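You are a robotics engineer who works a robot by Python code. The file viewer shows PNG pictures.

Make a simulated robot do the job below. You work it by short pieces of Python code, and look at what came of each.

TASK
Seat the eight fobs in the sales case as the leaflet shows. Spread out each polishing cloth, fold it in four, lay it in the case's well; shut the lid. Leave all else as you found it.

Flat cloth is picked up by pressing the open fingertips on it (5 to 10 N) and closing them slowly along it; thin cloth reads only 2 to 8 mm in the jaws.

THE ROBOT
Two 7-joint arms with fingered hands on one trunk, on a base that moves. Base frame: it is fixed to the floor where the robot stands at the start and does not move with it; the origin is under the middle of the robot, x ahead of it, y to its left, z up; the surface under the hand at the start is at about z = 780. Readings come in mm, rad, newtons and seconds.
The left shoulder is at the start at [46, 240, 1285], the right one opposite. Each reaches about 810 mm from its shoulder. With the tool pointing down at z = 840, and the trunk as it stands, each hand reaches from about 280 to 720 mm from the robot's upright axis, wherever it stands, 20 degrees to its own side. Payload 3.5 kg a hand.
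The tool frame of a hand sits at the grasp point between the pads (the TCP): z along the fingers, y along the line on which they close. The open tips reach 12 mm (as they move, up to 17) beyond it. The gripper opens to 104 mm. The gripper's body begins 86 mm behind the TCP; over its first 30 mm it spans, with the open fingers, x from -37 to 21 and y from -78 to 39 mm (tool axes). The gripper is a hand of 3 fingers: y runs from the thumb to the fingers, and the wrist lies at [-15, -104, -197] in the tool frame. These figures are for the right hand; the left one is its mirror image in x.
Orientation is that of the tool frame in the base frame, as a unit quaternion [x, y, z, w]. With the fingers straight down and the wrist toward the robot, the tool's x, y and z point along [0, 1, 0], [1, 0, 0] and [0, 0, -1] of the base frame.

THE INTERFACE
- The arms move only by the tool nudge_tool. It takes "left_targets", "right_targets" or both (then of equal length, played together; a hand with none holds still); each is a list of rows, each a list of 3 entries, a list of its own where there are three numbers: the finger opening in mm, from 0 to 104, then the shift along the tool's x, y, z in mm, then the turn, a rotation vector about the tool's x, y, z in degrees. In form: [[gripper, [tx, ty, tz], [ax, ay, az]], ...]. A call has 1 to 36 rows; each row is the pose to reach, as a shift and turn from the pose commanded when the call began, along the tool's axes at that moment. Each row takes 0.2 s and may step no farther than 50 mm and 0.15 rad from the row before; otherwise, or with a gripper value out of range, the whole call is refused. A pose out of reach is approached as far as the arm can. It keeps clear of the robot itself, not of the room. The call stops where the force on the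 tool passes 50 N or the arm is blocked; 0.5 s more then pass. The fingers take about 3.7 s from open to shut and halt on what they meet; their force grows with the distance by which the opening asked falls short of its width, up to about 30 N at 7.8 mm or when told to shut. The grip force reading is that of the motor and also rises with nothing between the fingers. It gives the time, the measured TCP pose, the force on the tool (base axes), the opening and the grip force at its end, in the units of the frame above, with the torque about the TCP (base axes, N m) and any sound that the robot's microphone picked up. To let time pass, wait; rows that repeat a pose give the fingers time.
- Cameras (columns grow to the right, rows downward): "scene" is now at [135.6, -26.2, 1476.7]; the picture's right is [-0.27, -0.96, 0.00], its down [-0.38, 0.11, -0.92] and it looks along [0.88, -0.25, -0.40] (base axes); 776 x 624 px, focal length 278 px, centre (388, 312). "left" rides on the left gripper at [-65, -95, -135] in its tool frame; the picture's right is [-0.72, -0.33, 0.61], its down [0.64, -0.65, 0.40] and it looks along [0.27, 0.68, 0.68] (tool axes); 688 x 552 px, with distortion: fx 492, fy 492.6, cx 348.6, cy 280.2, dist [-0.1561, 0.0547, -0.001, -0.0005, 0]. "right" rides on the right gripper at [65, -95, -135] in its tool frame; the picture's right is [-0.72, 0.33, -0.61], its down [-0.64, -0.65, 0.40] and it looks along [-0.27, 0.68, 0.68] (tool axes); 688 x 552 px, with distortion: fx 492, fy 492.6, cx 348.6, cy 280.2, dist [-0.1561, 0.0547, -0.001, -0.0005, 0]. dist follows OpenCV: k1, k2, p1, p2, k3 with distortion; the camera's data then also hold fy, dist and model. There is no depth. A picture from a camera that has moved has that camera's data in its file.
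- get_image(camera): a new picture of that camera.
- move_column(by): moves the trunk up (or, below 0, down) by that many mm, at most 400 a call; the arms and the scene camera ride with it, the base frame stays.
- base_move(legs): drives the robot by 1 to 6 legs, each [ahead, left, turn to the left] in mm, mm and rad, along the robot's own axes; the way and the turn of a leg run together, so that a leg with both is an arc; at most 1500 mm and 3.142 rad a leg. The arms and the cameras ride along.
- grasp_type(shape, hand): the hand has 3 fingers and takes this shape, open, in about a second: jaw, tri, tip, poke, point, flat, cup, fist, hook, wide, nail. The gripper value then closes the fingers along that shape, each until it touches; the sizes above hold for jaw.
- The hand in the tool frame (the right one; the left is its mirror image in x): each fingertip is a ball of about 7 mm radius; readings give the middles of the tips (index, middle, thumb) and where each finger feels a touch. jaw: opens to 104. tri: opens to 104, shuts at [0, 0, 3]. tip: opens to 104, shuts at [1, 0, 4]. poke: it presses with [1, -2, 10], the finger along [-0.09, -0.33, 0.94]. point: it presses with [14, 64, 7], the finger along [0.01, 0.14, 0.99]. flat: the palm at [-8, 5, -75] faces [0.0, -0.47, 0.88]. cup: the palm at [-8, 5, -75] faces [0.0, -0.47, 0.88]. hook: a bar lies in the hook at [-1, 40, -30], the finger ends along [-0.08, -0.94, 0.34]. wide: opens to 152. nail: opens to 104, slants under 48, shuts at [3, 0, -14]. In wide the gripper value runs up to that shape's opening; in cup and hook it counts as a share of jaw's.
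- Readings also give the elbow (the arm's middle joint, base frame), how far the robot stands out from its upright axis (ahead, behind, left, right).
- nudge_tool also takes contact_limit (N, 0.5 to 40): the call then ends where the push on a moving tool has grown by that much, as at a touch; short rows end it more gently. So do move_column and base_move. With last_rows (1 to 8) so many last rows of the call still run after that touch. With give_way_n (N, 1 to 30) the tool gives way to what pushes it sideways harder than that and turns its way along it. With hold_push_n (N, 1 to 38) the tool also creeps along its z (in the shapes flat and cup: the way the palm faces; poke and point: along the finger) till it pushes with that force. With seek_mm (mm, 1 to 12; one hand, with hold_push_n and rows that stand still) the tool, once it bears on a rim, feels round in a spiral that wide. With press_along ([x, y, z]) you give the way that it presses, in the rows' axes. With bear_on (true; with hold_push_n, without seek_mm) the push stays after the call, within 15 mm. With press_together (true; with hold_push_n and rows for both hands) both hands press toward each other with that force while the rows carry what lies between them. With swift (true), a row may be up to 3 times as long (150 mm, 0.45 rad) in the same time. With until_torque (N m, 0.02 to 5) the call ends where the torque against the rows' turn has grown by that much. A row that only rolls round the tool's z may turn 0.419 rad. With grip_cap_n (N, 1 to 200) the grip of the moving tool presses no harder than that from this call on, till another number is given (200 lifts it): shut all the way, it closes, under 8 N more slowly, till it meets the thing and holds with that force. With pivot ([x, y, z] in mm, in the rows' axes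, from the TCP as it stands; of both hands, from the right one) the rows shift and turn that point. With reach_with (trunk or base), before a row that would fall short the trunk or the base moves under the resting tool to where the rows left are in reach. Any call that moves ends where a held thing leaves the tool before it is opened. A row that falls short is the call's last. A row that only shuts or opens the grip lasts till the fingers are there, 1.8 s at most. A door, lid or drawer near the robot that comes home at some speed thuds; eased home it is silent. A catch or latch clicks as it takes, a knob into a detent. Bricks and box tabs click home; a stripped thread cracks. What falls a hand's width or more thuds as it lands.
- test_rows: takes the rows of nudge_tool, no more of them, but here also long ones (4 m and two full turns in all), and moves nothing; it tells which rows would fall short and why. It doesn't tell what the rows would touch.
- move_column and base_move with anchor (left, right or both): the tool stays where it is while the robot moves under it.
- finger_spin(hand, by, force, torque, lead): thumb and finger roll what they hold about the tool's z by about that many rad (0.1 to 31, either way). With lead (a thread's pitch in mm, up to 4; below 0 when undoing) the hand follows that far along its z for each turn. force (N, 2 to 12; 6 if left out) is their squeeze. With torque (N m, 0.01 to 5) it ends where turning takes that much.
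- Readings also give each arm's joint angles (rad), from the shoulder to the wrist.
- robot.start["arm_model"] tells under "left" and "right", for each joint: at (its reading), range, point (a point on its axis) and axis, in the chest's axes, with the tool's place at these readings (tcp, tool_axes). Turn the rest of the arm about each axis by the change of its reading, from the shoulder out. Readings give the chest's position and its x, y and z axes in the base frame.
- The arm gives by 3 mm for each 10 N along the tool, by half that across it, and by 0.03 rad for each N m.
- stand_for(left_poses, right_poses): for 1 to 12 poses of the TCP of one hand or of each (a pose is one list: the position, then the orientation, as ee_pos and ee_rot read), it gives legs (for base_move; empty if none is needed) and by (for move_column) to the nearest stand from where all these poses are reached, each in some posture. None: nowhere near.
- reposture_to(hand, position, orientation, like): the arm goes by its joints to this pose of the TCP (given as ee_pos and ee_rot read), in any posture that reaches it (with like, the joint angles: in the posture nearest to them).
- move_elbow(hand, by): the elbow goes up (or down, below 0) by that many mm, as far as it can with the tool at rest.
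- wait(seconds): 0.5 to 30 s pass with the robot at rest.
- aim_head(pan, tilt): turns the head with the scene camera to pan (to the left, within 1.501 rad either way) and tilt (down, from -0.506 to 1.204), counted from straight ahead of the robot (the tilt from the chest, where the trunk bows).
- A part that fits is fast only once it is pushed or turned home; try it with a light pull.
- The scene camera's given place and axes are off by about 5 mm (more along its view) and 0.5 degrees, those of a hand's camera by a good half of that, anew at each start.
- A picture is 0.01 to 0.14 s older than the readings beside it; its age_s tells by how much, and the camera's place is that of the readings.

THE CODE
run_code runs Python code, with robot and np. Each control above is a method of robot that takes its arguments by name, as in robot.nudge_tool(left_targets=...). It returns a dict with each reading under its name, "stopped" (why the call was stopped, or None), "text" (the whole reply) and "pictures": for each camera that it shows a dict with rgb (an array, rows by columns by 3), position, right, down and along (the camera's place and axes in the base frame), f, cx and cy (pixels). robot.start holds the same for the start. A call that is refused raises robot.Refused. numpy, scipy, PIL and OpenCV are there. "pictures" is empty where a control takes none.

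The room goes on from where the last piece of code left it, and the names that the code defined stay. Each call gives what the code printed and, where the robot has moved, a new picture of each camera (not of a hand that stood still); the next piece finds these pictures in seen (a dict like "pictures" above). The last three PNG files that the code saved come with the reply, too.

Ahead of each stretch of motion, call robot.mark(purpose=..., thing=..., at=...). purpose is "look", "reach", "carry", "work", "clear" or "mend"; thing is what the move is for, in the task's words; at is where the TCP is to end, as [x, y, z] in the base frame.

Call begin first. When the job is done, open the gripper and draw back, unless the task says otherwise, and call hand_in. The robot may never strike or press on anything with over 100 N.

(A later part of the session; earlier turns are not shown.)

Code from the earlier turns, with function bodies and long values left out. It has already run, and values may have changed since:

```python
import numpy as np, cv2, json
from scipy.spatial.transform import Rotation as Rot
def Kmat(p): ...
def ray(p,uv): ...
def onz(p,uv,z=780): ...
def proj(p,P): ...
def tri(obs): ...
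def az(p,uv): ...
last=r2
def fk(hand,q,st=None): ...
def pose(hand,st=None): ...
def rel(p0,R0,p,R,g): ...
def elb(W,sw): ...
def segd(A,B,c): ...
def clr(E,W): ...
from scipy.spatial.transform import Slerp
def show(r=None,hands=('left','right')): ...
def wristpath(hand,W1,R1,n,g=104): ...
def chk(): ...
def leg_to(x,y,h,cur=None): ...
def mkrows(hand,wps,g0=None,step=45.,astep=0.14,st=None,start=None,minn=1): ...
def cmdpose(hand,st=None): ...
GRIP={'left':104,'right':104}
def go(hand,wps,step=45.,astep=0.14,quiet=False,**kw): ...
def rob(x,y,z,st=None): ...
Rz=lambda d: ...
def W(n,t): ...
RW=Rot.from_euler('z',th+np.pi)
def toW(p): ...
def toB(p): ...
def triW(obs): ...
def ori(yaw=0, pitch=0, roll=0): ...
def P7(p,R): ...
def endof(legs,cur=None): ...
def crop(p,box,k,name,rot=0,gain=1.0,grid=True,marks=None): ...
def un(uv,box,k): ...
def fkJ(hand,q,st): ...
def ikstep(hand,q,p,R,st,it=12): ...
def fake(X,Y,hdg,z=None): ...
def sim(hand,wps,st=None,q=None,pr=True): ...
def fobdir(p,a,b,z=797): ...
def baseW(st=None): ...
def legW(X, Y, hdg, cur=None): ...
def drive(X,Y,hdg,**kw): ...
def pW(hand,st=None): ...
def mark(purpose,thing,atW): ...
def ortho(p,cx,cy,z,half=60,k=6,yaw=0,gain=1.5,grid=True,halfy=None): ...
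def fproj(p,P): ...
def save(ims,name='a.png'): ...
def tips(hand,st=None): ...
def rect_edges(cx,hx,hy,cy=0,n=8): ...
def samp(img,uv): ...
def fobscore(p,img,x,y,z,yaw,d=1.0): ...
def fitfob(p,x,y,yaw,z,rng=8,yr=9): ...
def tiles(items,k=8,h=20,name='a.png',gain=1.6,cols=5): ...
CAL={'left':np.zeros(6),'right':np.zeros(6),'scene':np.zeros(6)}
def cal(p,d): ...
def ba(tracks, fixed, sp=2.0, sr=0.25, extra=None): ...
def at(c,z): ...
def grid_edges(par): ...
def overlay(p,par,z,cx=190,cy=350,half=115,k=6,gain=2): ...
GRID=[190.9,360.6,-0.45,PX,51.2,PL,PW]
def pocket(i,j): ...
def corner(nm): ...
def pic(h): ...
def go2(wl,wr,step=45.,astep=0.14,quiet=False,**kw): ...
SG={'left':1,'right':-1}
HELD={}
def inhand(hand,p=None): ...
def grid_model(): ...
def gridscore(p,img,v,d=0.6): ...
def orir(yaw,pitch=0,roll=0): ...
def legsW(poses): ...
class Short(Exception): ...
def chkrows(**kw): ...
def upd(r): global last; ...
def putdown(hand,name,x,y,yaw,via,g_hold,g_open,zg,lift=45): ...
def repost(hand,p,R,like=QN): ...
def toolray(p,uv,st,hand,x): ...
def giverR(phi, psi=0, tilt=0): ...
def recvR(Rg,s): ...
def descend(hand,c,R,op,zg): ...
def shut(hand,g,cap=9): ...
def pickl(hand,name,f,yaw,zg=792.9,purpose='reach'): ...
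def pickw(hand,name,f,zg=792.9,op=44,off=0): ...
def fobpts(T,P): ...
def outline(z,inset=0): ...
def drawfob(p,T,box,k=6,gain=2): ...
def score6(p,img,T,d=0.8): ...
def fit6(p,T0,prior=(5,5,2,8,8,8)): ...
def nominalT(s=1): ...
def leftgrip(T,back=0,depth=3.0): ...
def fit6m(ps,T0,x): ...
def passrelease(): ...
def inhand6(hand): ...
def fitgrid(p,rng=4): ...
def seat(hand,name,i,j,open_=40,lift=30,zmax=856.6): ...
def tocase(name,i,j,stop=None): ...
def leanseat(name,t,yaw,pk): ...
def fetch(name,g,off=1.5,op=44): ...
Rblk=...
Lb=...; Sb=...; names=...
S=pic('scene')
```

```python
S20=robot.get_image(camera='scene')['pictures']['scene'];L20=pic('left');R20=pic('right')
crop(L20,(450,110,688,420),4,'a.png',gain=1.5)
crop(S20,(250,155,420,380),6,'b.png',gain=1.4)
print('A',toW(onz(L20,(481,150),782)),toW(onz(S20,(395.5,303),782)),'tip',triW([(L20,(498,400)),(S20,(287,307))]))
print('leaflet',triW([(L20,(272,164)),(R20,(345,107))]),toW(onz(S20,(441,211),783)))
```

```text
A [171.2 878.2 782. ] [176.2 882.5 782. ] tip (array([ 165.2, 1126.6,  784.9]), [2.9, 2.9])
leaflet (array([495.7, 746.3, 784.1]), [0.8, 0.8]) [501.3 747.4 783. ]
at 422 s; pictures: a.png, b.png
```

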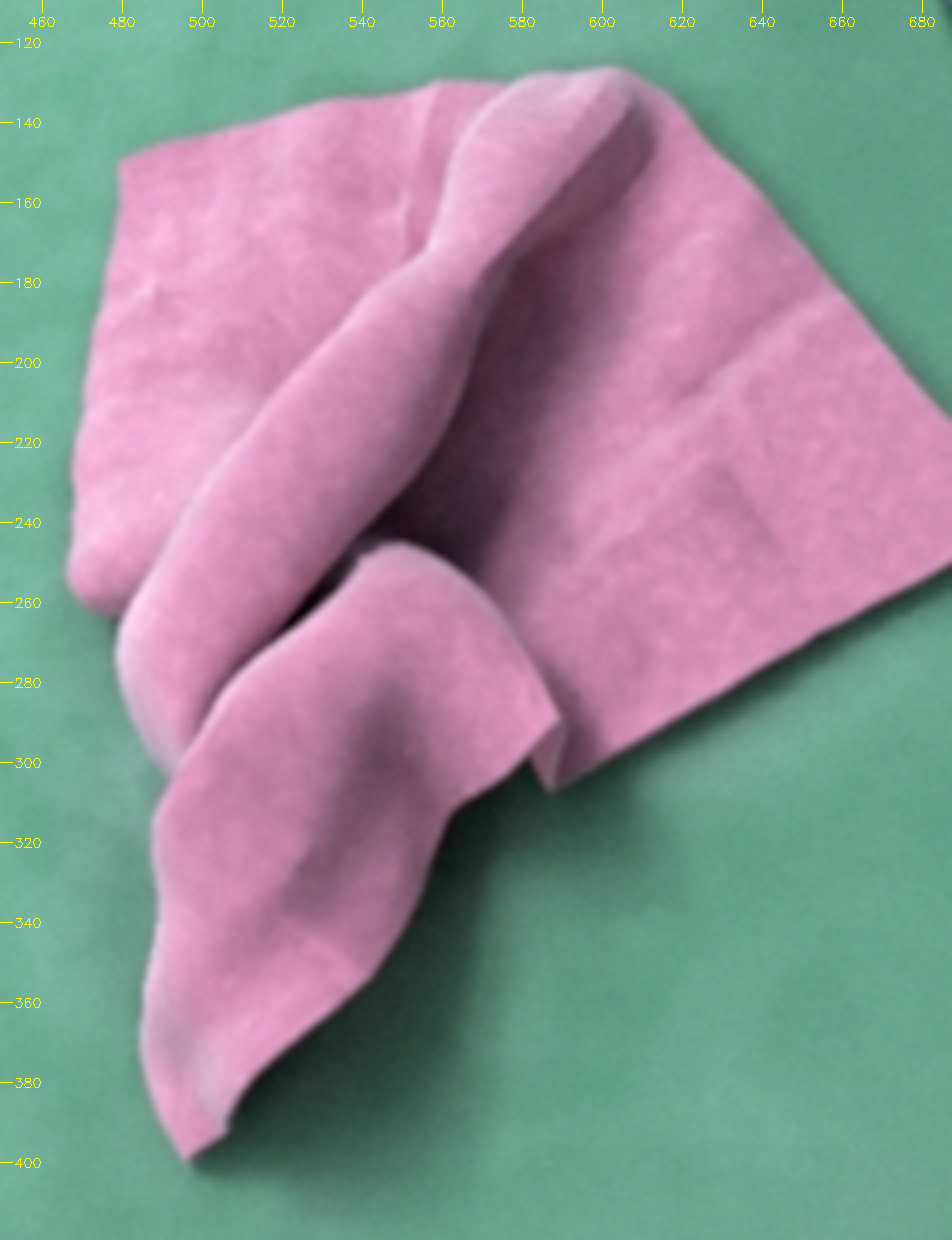

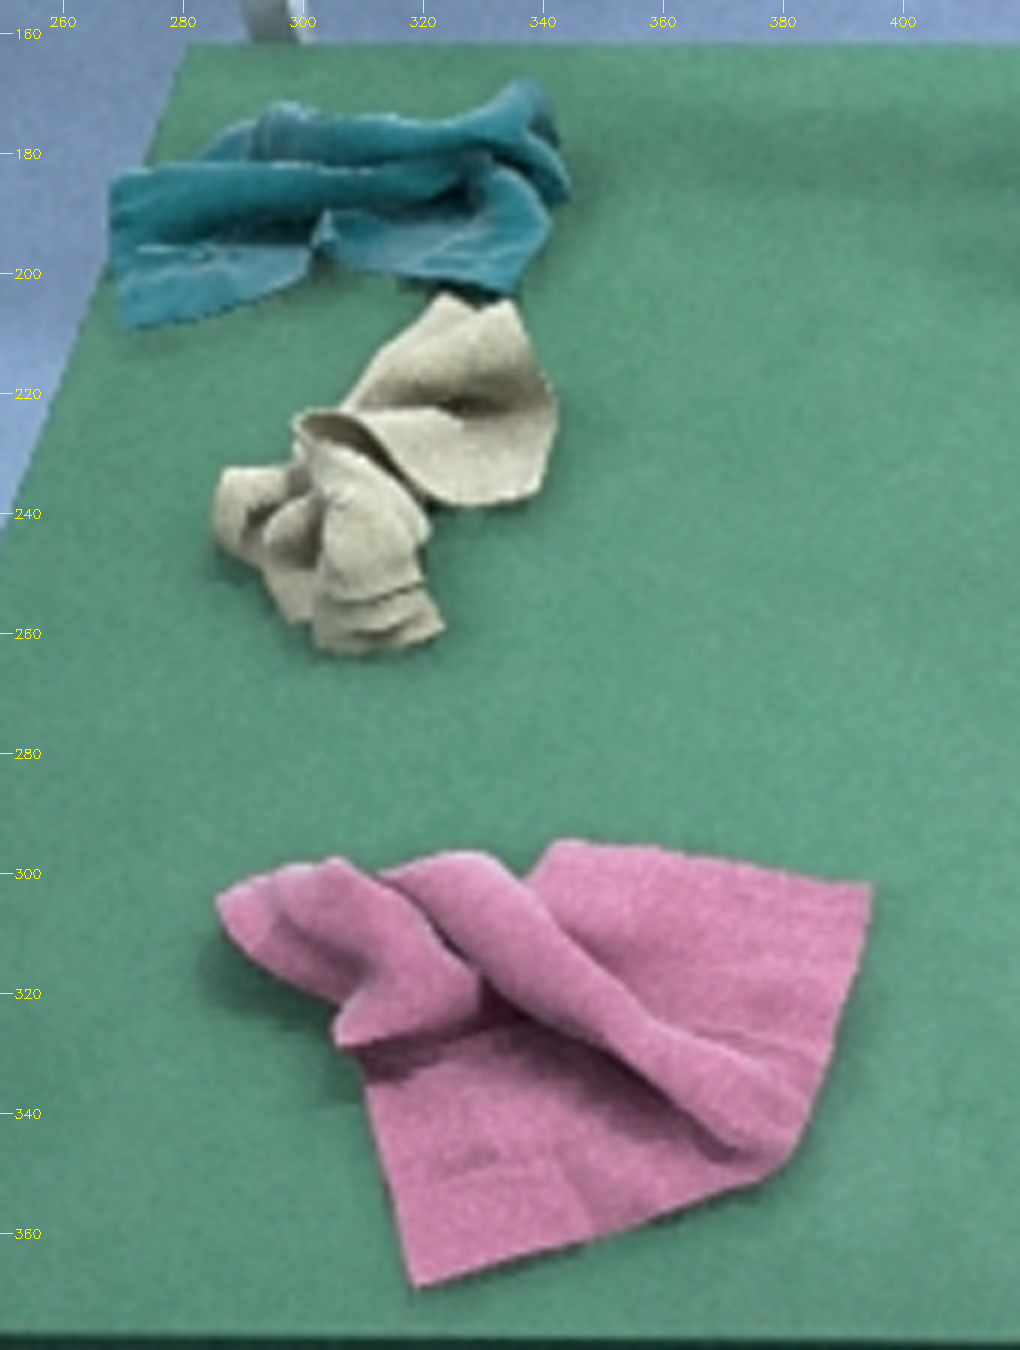

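```python
Sb0=dict(Sb);FS_=[]
for (i,j),n in names.items():
    pk=pocket(i,j);a=fitfob(Lb,pk[0],pk[1],0,852.5,rng=2,yr=0)[0];b=fitfob(Sb,pk[0]+2,pk[1]+1,0,852.5,rng=2,yr=0)[0]
    FS_.append((Sb,toB([a[0],a[1],852.5]),fproj(Sb,toB([b[0],b[1],852.5]))[0],0.8))
FS_+=[(S20,toB([171.2,878.2,782]),un((872,885),(250,155),6),0.5),(S20,toB([495.7,746.3,784.1]),(441,211),0.7),(S20,onz(L20,un((1,1),(686,250),1),782),un((413,1287),(250,155),6),50)]
d,_,s_=ba({},FS_,sp=4,sr=0.4);CAL['scene']=d;print(s_.fun.round(1))
S=cal(S20,d);B=toW(onz(S,un((413,1288),(250,155),6),782));A=np.array([171.2,878.2]);print(B,toW(onz(S,[(201,377),(600,381),(281,162)],780)))
def dirv(a): return np.array([np.cos(np.radians(a)),np.sin(np.radians(a))])
pa=A+27*dirv(122);pb=B[:2]+27*dirv(-25)
wl=[(toB([pb[0],pb[1],850]),ori(-22),32),(toB([pb[0],pb[1],825]),None,32,25)]
wr=[(toB([pa[0],pa[1]-60,900]),ori(80),32),(toB([pa[0],pa[1],850]),ori(108),32),(toB([pa[0],pa[1],825]),None,32,25)]
sim('left',wl);sim('right',wr)
print(chkrows(left_targets=mkrows('left',wl)),chkrows(right_targets=mkrows('right',wr)))
```

```text
d [2.83, 1.33, -5.4, -0.26, 0.04, 0.09] sd [2.62, 2.54, 2.38, 0.23, 0.24, 0.22] cost 7.7 n 28
[ 0.7  0.3 -1.3 -0.7  0.1  0.2  0.  -0.4  0.1 -0.3 -0.1 -0.2 -0.  -0.1 -0.4 -0.5 -0.5 -0.5 -0.4 -0.3 -0.2 -0.1  2.1  2.  -1.4 -0.5 -0.  -0.1]
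[  11.6 1034.1  782. ] [[  -4.8 1263.   780. ]
 [  -9.4  482.7  780. ]
 [ 756.6 1266.6  780. ]]
  tcp [  36. 1023.  850.] q [1.29, 0.89, -1.65, 2.47, 0.45, -1.33, 1.31] E [ -73. 1354. 1073.] W [ -55. 1076. 1047.] err 0 0.00
  tcp [  36. 1023.  825.] q [1.24, 0.88, -1.69, 2.42, 0.36, -1.28, 1.31] E [ -77. 1352. 1061.] W [ -55. 1076. 1022.] err 0 0.00
  tcp [157. 841. 900.] q [1.11, 0.49, -0.92, 1.7, 1.32, -1.33, -0.44] E [ -25.  535. 1017.] W [ 154.  736. 1097.] err 0 0.00
  tcp [157. 901. 850.] q [1.17, 0.22, -1.03, 1.27, 1.48, -1.41, -1.04] E [   1.  615. 1018.] W [ 203.  806. 1047.] err 0 0.00
  tcp [157. 901. 825.] q [1.14, 0.21, -1.04, 1.23, 1.46, -1.37, -1.09] E [  -3.  618. 1009.] W [ 203.  806. 1022.] err 0 0.00
['every row is in reach'] ['every row is in reach']
at 422 s; pictures: scene
```

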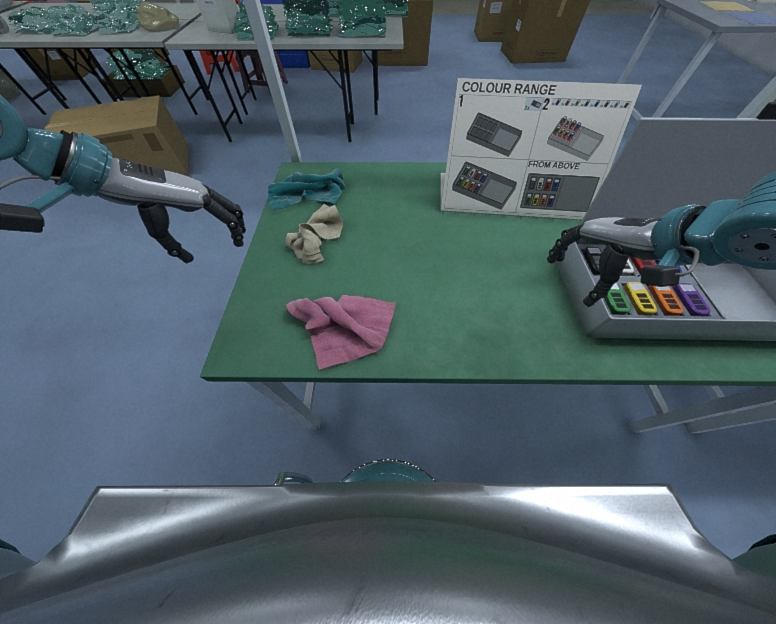

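```python
drive(-395,875,0)
mark('reach','pink polishing cloth',[pa[0],pa[1],795])
wl=[(toB([pb[0],pb[1]+20,900]),ori(-30),32),(toB([pb[0],pb[1],850]),ori(-24),32),(toB([pb[0],pb[1],825]),None,32,25)]
print(chkrows(left_targets=mkrows('left',wl)),chkrows(right_targets=mkrows('right',wr)))
go2(wl,wr)
save([ortho(pic('left'),60,1010,782,80,4),ortho(pic('right'),150,910,782,80,4)])
```

```text
t 423.7 stopped None | base [1709.0, -404.0, -2.855] chest [1651.3, -423.7, 1168.0]
base W [-393.4  867.4    0.1]
['every row is in reach'] ['every row is in reach']
t 426.9 stopped None | base [1709.2, -403.8, -2.855] chest [1651.8, -423.1, 1167.9]
left [1341.0, -672.5, 825.1] [-0.657, 0.754, -0.002, -0.001] F [-0.4, 1.2, -0.7] gap 31.8 gf 0.1 q [1.285, 0.953, -1.632, 2.269, 0.511, -1.082, 1.127] el [1595.0, -929.0, 1077.0]
right [1191.3, -590.4, 826.3] [0.956, 0.293, 0.0, 0.001] F [0.1, -0.4, 0.4] gap 32.5 gf 0.1 q [1.265, -0.033, -0.984, 0.721, 1.452, -1.389, -1.33] el [1310.0, -308.0, 1044.0]
  >> left joints allow a turn about the tool's z of: [3.84, -1.92]
  >> right joints allow a turn about the tool's z of: [2.967, -0.175]
at 427 s; pictures: scene, right, left, a.png
```

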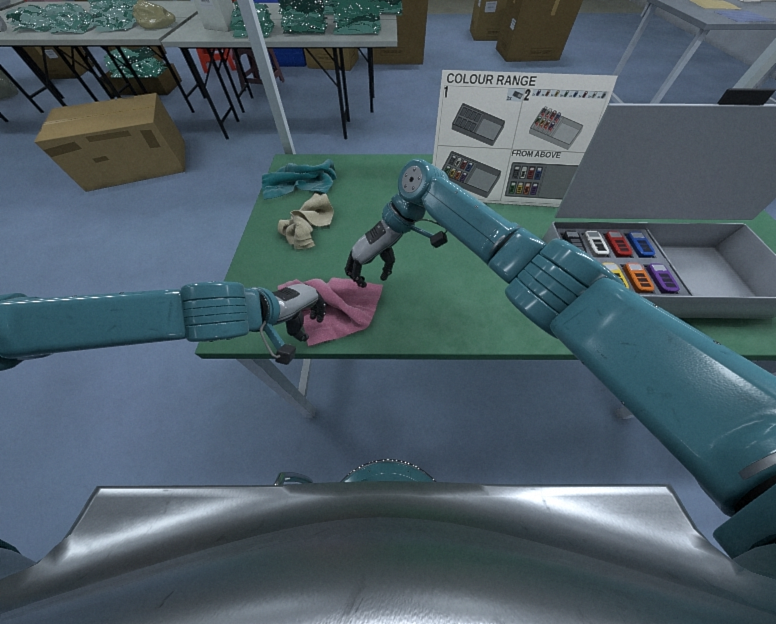

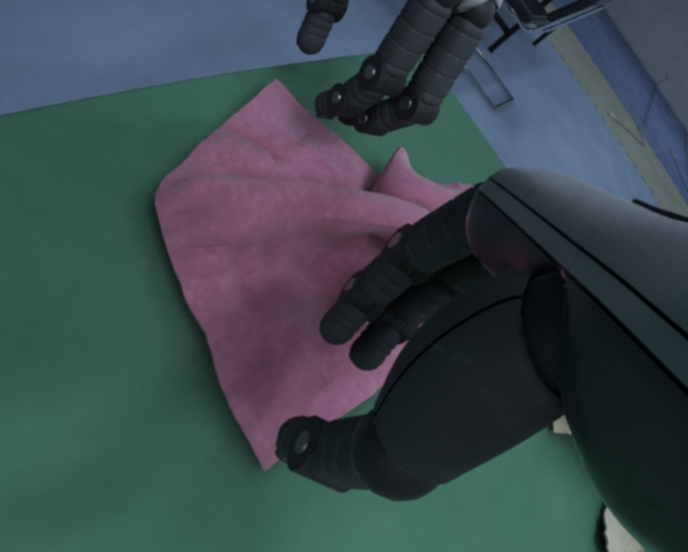

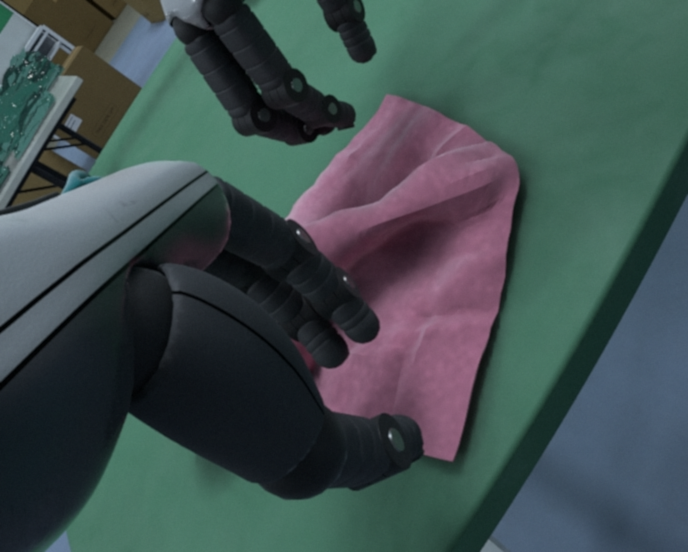

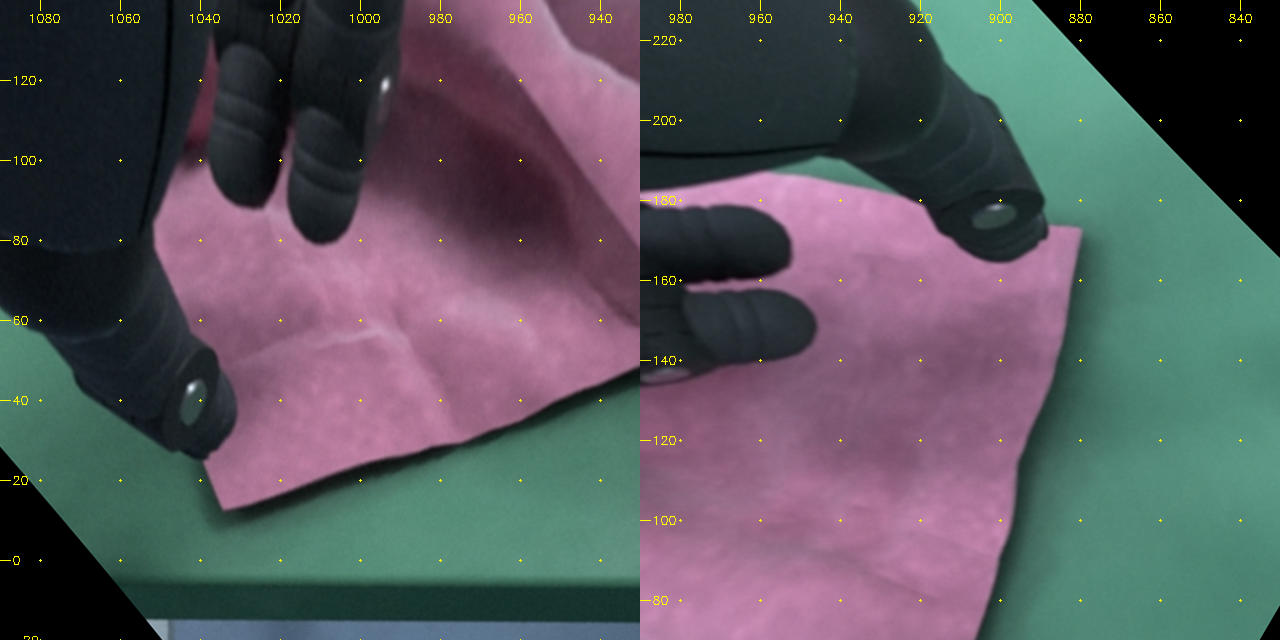

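```python
def pinch(hands,op=32,push=6,cap=20):
    kw={}
    gs=[op]*3+[g for g in range(op-4,-1,-4)]
    if gs[-1]!=0: gs[-1]=0
    gs+=[0]
    for h in hands: kw[h+'_targets']=[[float(g),[0,0,0],[0,0,0]] for g in gs];GRIP[h]=0
    upd(robot.nudge_tool(hold_push_n=push,grip_cap_n=cap,**kw))
    for h in hands: print(h,pW(h),'gap',last[h+'_finger_gap'],'gf',last[h+'_grasp_force'],'F',last[h+'_wrist_force'],last.get(h+'_touch'))
    print([l for l in last['text'].split('\n') if 'push' in l or 'stopped' in l])
pa=np.array([160,906.])
go2([(toB([pb[0],pb[1],797]),None,32,14)],[(toB([pa[0],pa[1],797]),None,32,15)],quiet=True)
print(last['left_wrist_force'],last['right_wrist_force'],last.get('left_touch'),last.get('right_touch'))
pinch(['left','right'])
```

```text
[-0.2, 1.1, 0.1] [0.2, 0.1, -0.3] None None
left [  36.3 1022.6  791.   -24.3    0.3    0.2] gap 8.0 gf 20.1 F [-1.2, 0.1, 4.8] None
right [159.7 906.3 791.6 108.3   0.3   0. ] gap 5.6 gf 19.8 F [2.0, 0.9, 6.7] None
[]
at 434 s; pictures: scene, right, left
```

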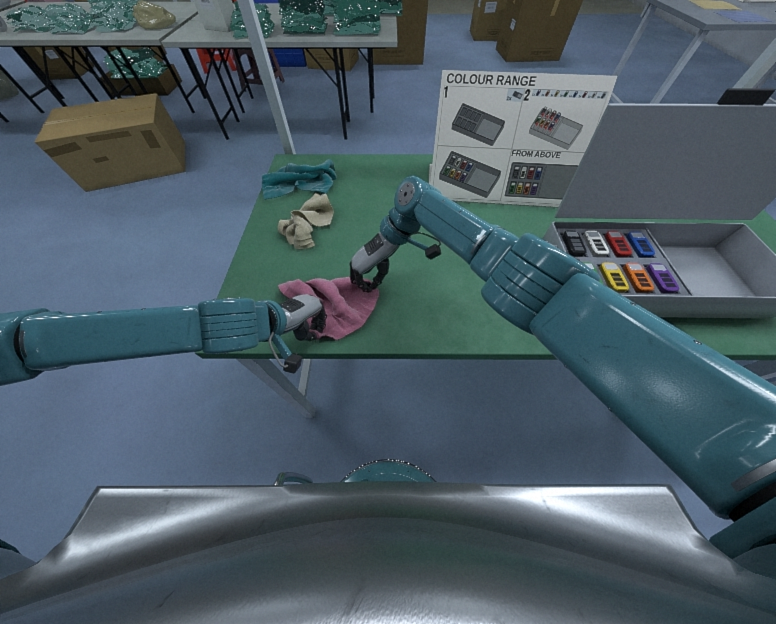

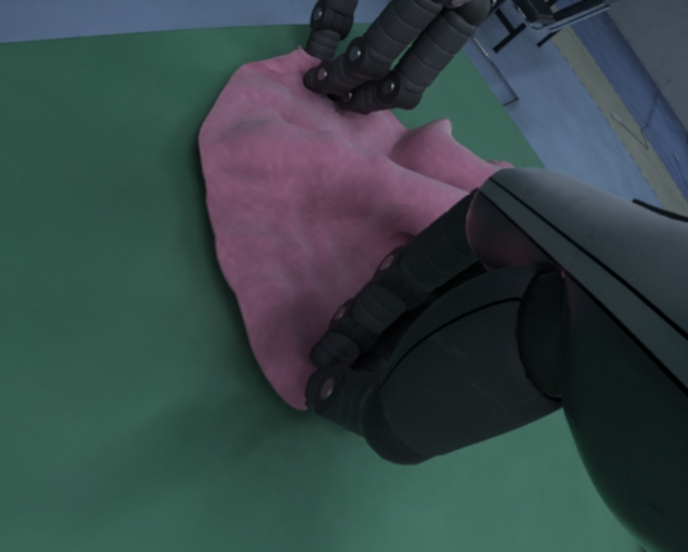

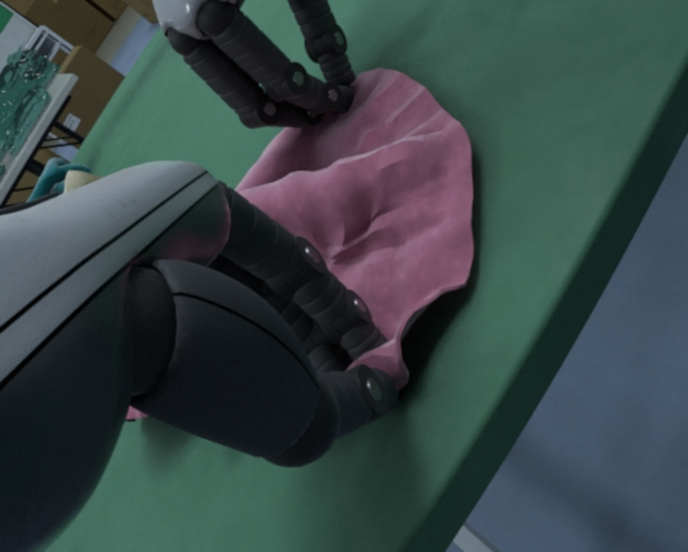

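```python
def rows2(pairs,step=35.,astep=0.13):
    """pairs: [(posL,RotL,posR,RotR[,step[,grip]])], work-frame positions, both hands in step"""
    P={h:pose(h) for h in SG};cur=dict(P);rows={h:[] for h in SG};g=dict(GRIP)
    for w in pairs:
        stp=w[4] if len(w)>4 and w[4] else step
        if len(w)>5: g={h:w[5] for h in SG}
        tg={'left':(toB(w[0]),w[1] if w[1] is not None else cur['left'][1]),'right':(toB(w[2]),w[3] if w[3] is not None else cur['right'][1])}
        n=int(max(1,*[np.ceil(np.linalg.norm(tg[h][0]-cur[h][0])/stp-1e-6) for h in SG],*[np.ceil((cur[h][1].inv()*tg[h][1]).magnitude()/astep) for h in SG]))
        for h in SG:
            sl=Slerp([0,1],Rot.concatenate([cur[h][1],tg[h][1]]))
            for k in range(1,n+1): rows[h].append(rel(*P[h],cur[h][0]+(tg[h][0]-cur[h][0])*k/n,sl(k/n),g[h]))
        cur=tg
    return rows
def both(pairs,step=35.,astep=0.13,check=True,**kw):
    r=rows2(pairs,step,astep)
    if check:
        c=chkrows(left_targets=r['left'],right_targets=r['right'])
        if c!=['every row is in reach']: raise Short(str(c))
    upd(robot.nudge_tool(left_targets=r['left'],right_targets=r['right'],**kw))
    for h in SG: GRIP[h]=r[h][-1][0];print(h,pW(h),'gap',last[h+'_finger_gap'],'F',RW.inv().apply(last[h+'_wrist_force']),'q',last[h+'_joint angles'])
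    if last['stopped']: print(last['stopped'])
mark('work','pink polishing cloth',[200,860,1080])
both([([40,1020,830],None,[160,903,830],None,18),([100,1000,930],ori(-32,8),[175,845,930],ori(75,8)),([200,960,1080],ori(-40,20),[200,760,1080],ori(35,20))])
```

```text
left [ 201.7  962.  1075.   -39.3   19.7   -0.3] gap 7.0 F [ 0.5 -1.3 -0.5] q [1.742, 0.771, -1.382, 1.808, 1.23, -0.838, 0.475]
right [ 198.7  760.4 1077.3   35.    20.2   -0.5] gap 5.2 F [-0.1 -0.4  0.6] q [1.426, 0.719, -0.955, 1.88, 1.033, -1.117, 0.45]
at 438 s; pictures: scene, right, left
```

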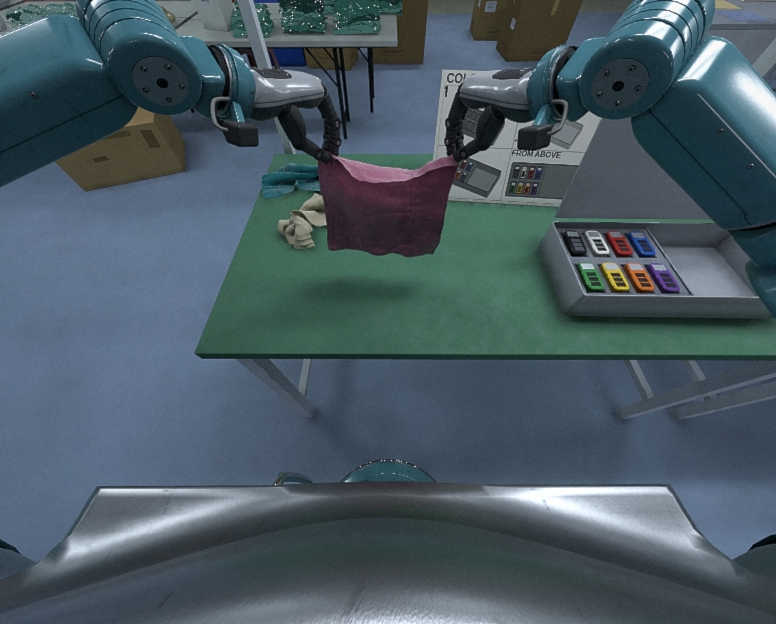

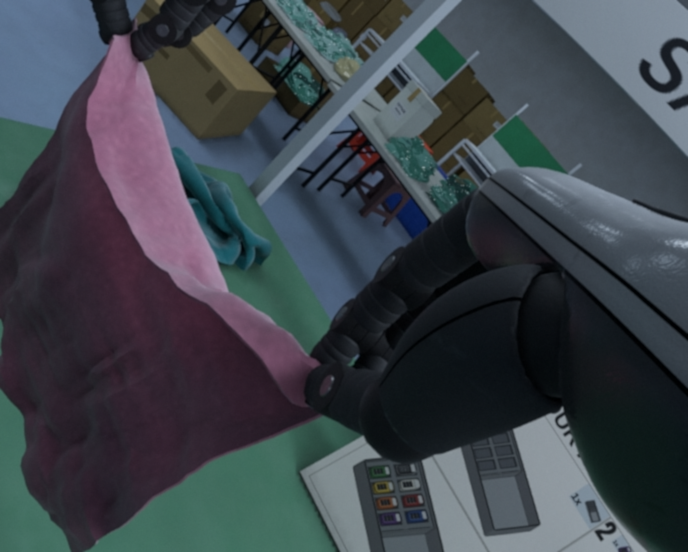

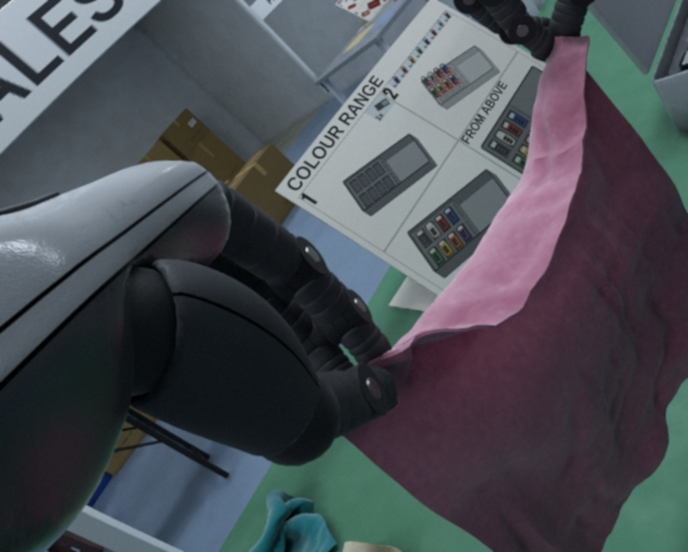

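```python
def onX(p,uv,X):
    o=toW(p['position']);r=RW.inv().apply(ray(p,uv));return np.squeeze(o+r*((X-o[0])/r[:,:1]))
S=pic('scene');print(onX(S,[(328,251),(436,253),(320,162),(456,163),(390,257)],205))
print(triW([(S,(328,251)),(pic('right'),(-20,260))]),triW([(S,(436,253)),(pic('right'),(80,551))]))
crop(S,(300,130,480,280),6,'a.png',gain=1.8)
```

```text
[[ 205.  1000.   860.9]
 [ 205.   759.7  854.6]
 [ 205.   976.5 1059.8]
 [ 205.   757.  1058.1]
 [ 205.   862.5  841.9]]
(array([ 221. , 1003.3,  839.9]), [4.0, 4.0]) (array([196.9, 763.6, 864.7]), [2.2, 2.2])
at 439 s; pictures: a.png
```

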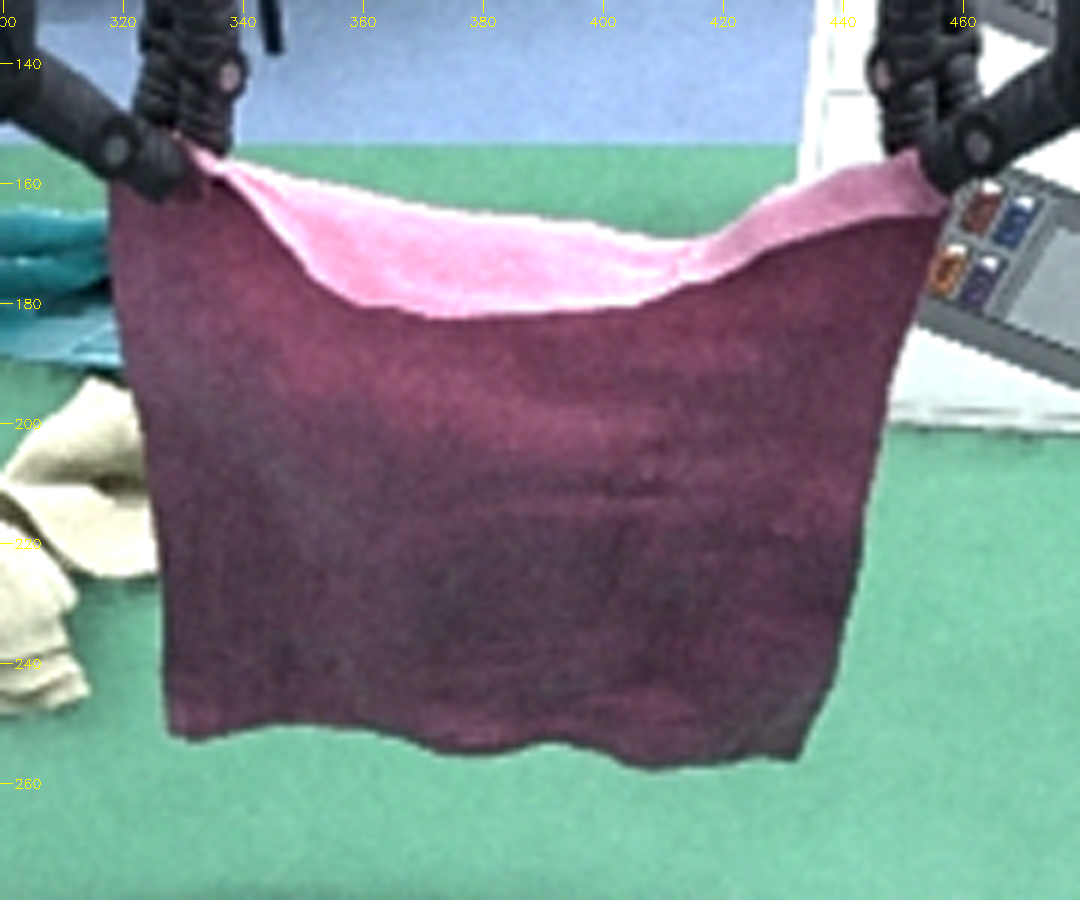

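```python
def laydown(Yc,sp,hang,X0=335,X1=75,yl=-40,yr=35):
    h=sp/2;z0=783+hang
    both([([X0,Yc+h,z0+20],ori(yl,18),[X0,Yc-h,z0+20],ori(yr,18)),([X0-20,Yc+h,z0-3],None,[X0-20,Yc-h,z0-3],None,15),([X0-60,Yc+h,z0-30],None,[X0-60,Yc-h,z0-30],None,20),([X1+35,Yc+h,822],ori(yl,3),[X1+35,Yc-h,822],ori(yr,3),22),([X1,Yc+h,800],ori(yl),[X1,Yc-h,800],ori(yr),15)])
def letgo(hands=('left','right'),op=32,up=45,back=0):
    kw={}
    for h in hands:
        p,R=pose(h);kw[h+'_targets']=mkrows(h,[(p,R,op),(p,R,op),(p+[0,0,up]-R.apply([0,back,0]),R,op,23)]);GRIP[h]=op
    upd(robot.nudge_tool(**kw))
def top(cx=190,cy=860,half=190,k=3.2,name='a.png',z=783,gain=1.4):
    S=pic('scene');save(ortho(S,cx,cy,z,half,k,gain=gain),name);return S
laydown(860,208,228)
mark('clear','pink polishing cloth',[75,860,850])
letgo()
S=top()
```

```text
left [ 76.1 964.5 800.5 -40.1  -0.1   0.1] gap 7.0 F [ 1.4 -0.5 -1.2] q [1.269, 0.75, -1.593, 1.979, 0.689, -0.887, 0.756]
right [ 73.8 757.2 800.6  35.1  -0.2   0.3] gap 0.0 F [0.9 0.2 0.6] q [0.942, 0.763, -1.208, 2.021, 0.63, -1.059, 0.623]
at 447 s; pictures: scene, right, left, a.png
```

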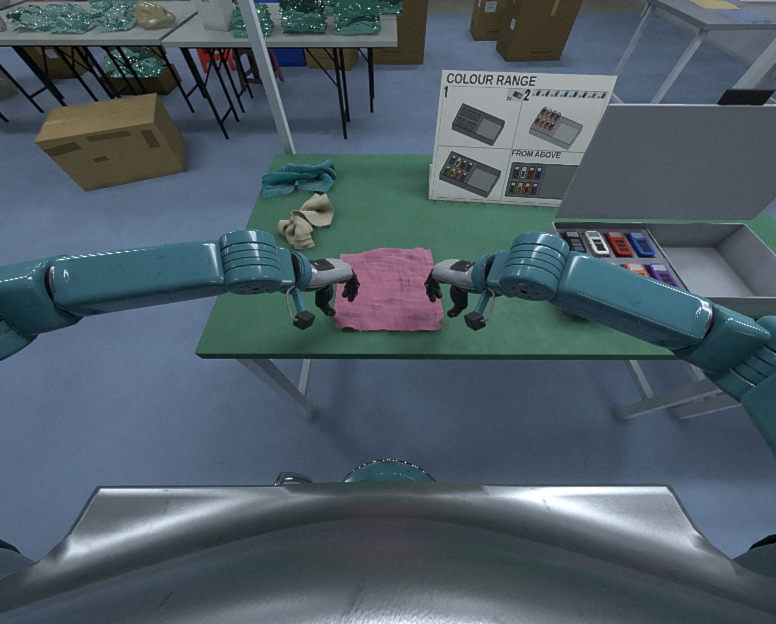

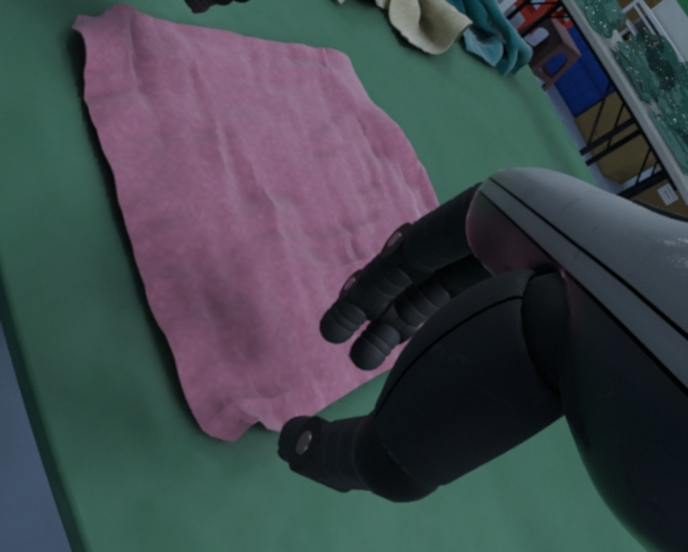

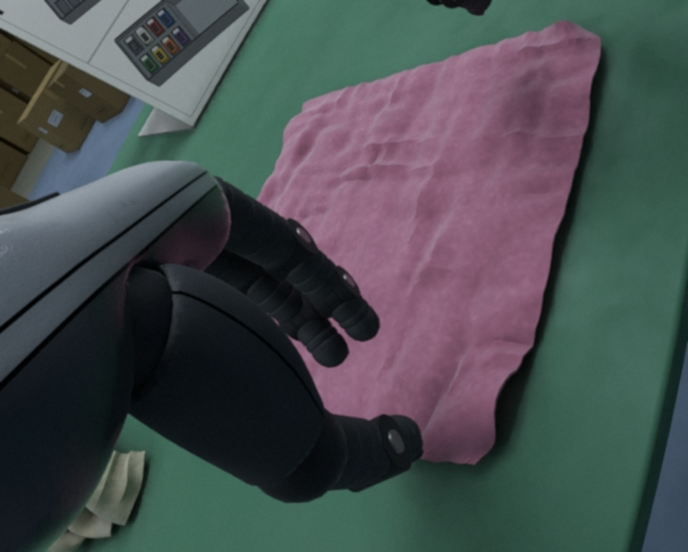

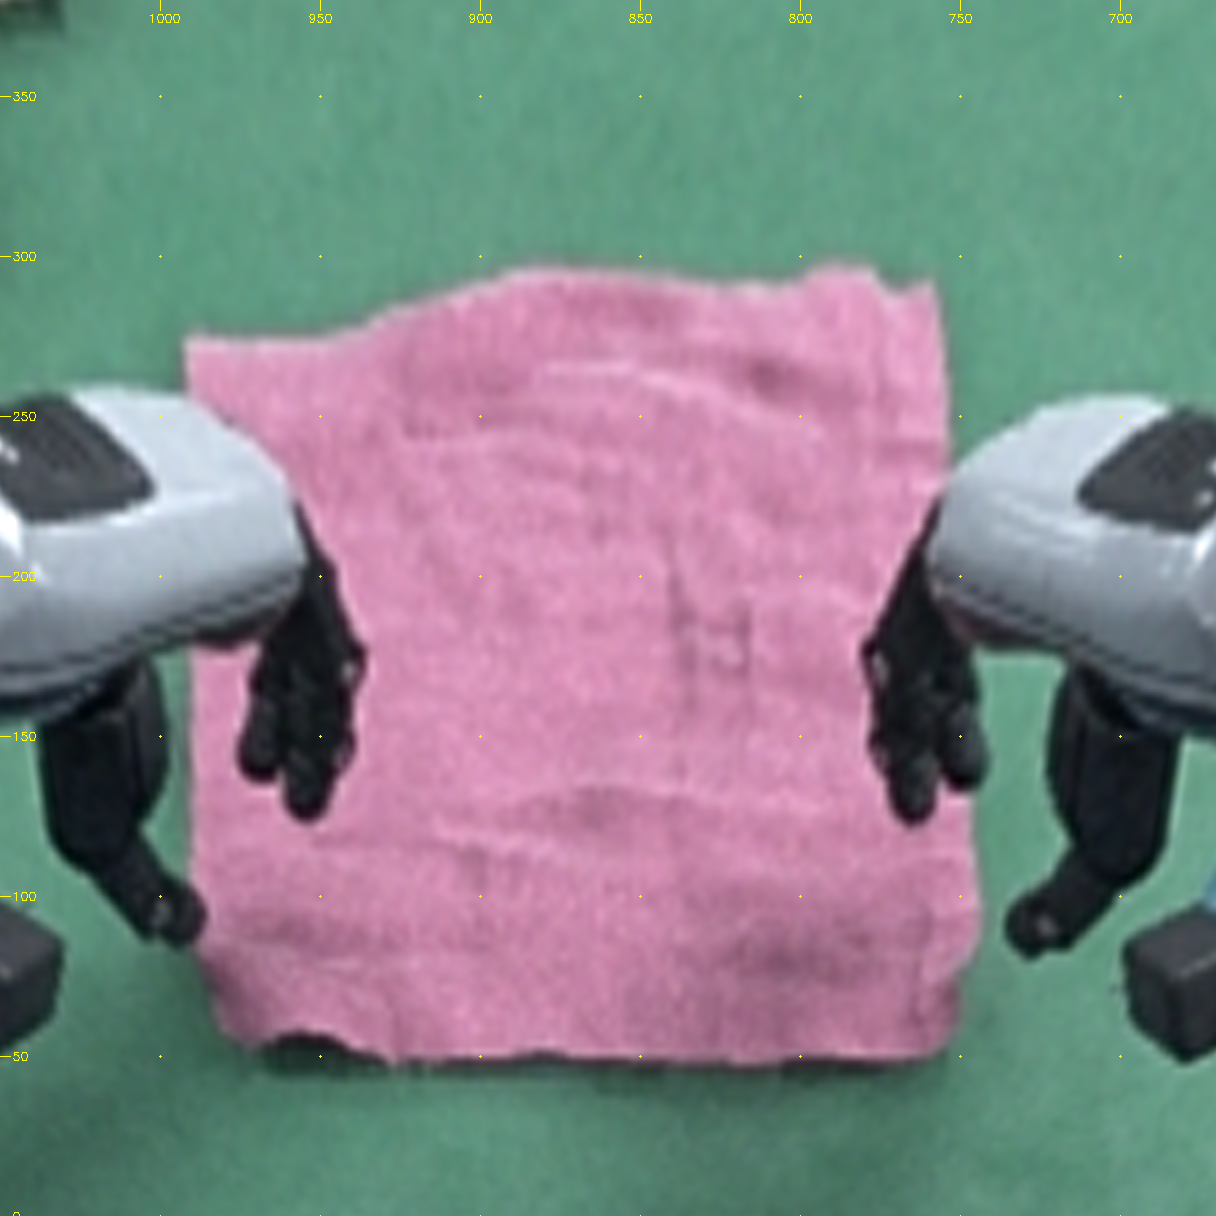

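```python
save([ortho(pic('left'),80,960,783,60,5),ortho(pic('right'),80,770,783,60,5)],'b.png')
mark('reach','pink polishing cloth',[64,865,795])
both([([65,965,815],ori(-15),[63,769,815],ori(15),20,26),([65,965,796],None,[63,769,796],None,10,26)])
pinch(['left','right'],op=26)
mark('work','pink polishing cloth',[262,870,800])
both([([72,965,825],None,[70,769,825],None,15),([150,968,875],None,[150,771,875],None,25)])
```

```text
left [ 65.5 964.8 795.9 -15.2   0.1   0.1] gap 24.1 F [ 0.4 -0.9 -0.4] q [1.161, 0.672, -1.541, 2.072, 0.405, -1.264, 1.267]
right [ 63.1 769.3 795.4  15.    0.    0.4] gap 26.2 F [-0.5  0.2  0.6] q [0.869, 0.654, -1.211, 2.089, 0.342, -1.339, 1.038]
left [ 66.5 964.8 791.5 -15.2   0.6  -0. ] gap 5.2 gf 20.3 F [-1.0, -0.1, 7.0] None
right [ 63.9 769.8 792.2  15.    0.4   0.4] gap 7.3 gf 20.1 F [-0.2, 0.8, 6.7] None
[]
left [149.  968.1 870.1 -15.2   0.1   0.1] gap 1.8 F [-0.1 -0.9 -1.7] q [1.351, 0.62, -1.422, 1.869, 0.702, -1.23, 1.049]
right [149.7 770.8 872.2  15.    0.2   0.3] gap 1.8 F [-0.6 -0.1 -0.4] q [1.089, 0.553, -1.084, 1.871, 0.599, -1.379, 0.848]
at 455 s; pictures: scene, right, left, b.png
```

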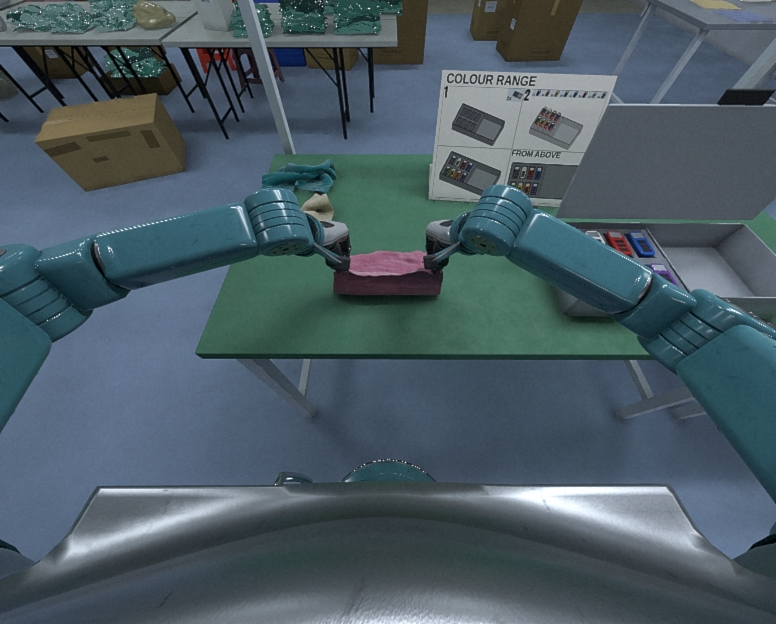

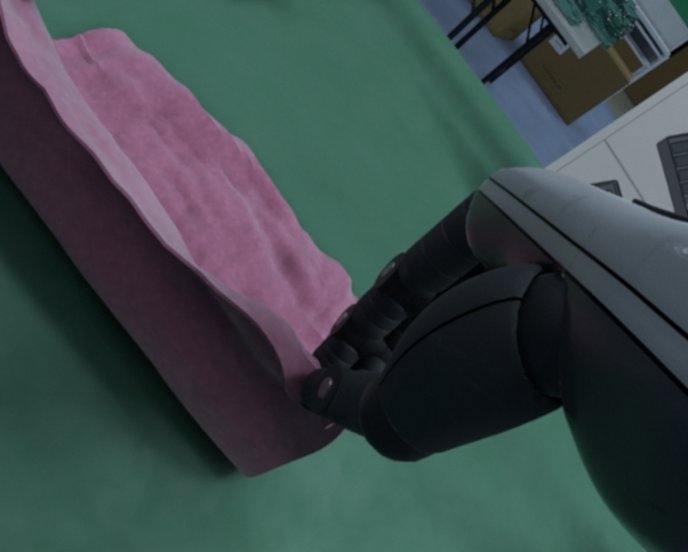

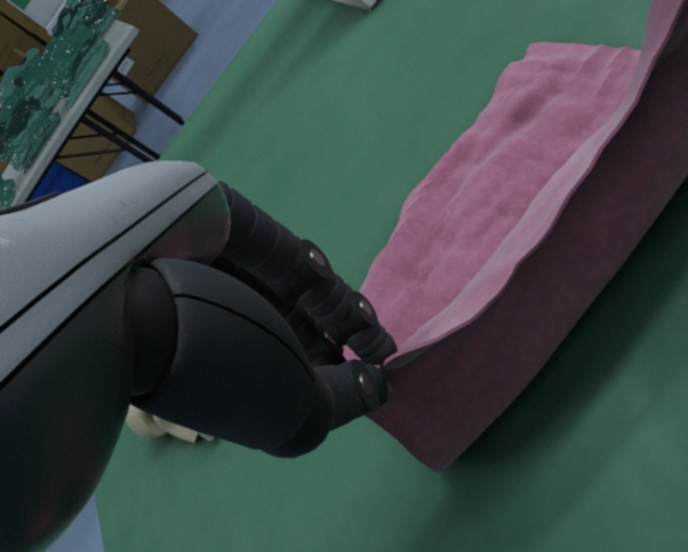

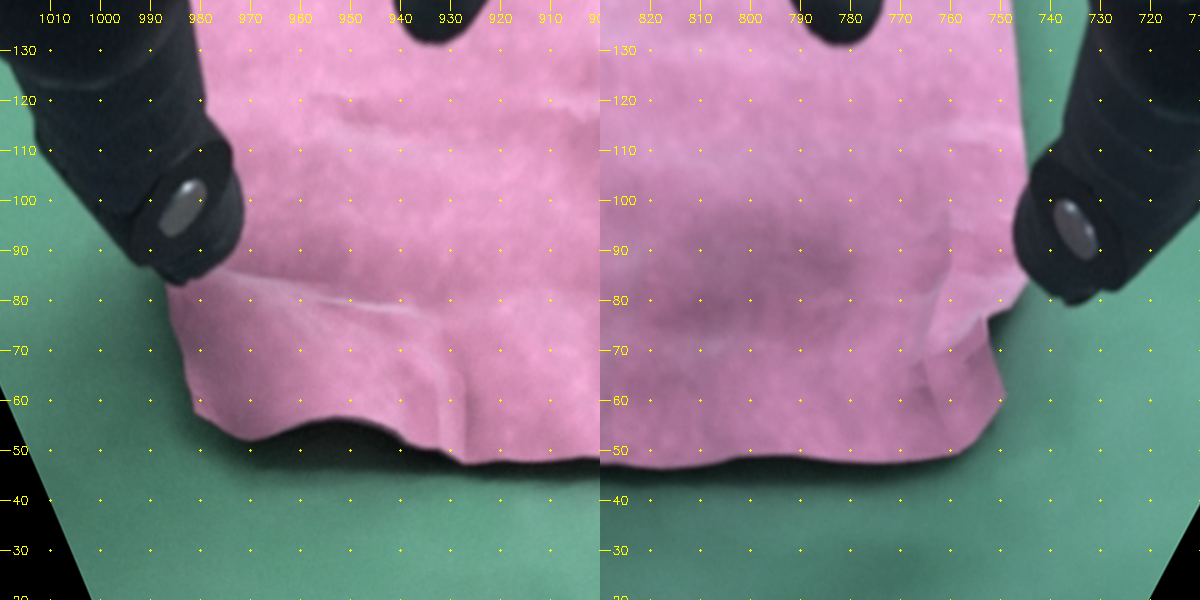

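```python
both([([185,971,878],None,[187,770,878],None,20),([240,974,835],ori(-15,-6),[246,771,835],ori(15,-6),20),([268,975,803],ori(-15,-10),[275,772,803],ori(15,-10),12)])
La,Ra=pic('left'),pic('right')
```

```text
left [267.7 974.8 803.  -15.1  -9.9  -0.4] gap 1.8 F [ 0.3 -2.7 -0.2] q [1.381, 0.227, -1.401, 0.876, 1.056, -0.983, 0.456]
right [274.6 772.1 802.1  15.1 -10.    0. ] gap 1.8 F [-0.7  1.8 -0.2] q [1.278, 0.136, -1.089, 0.787, 0.822, -1.073, 0.333]
at 458 s; pictures: scene, right, left
```

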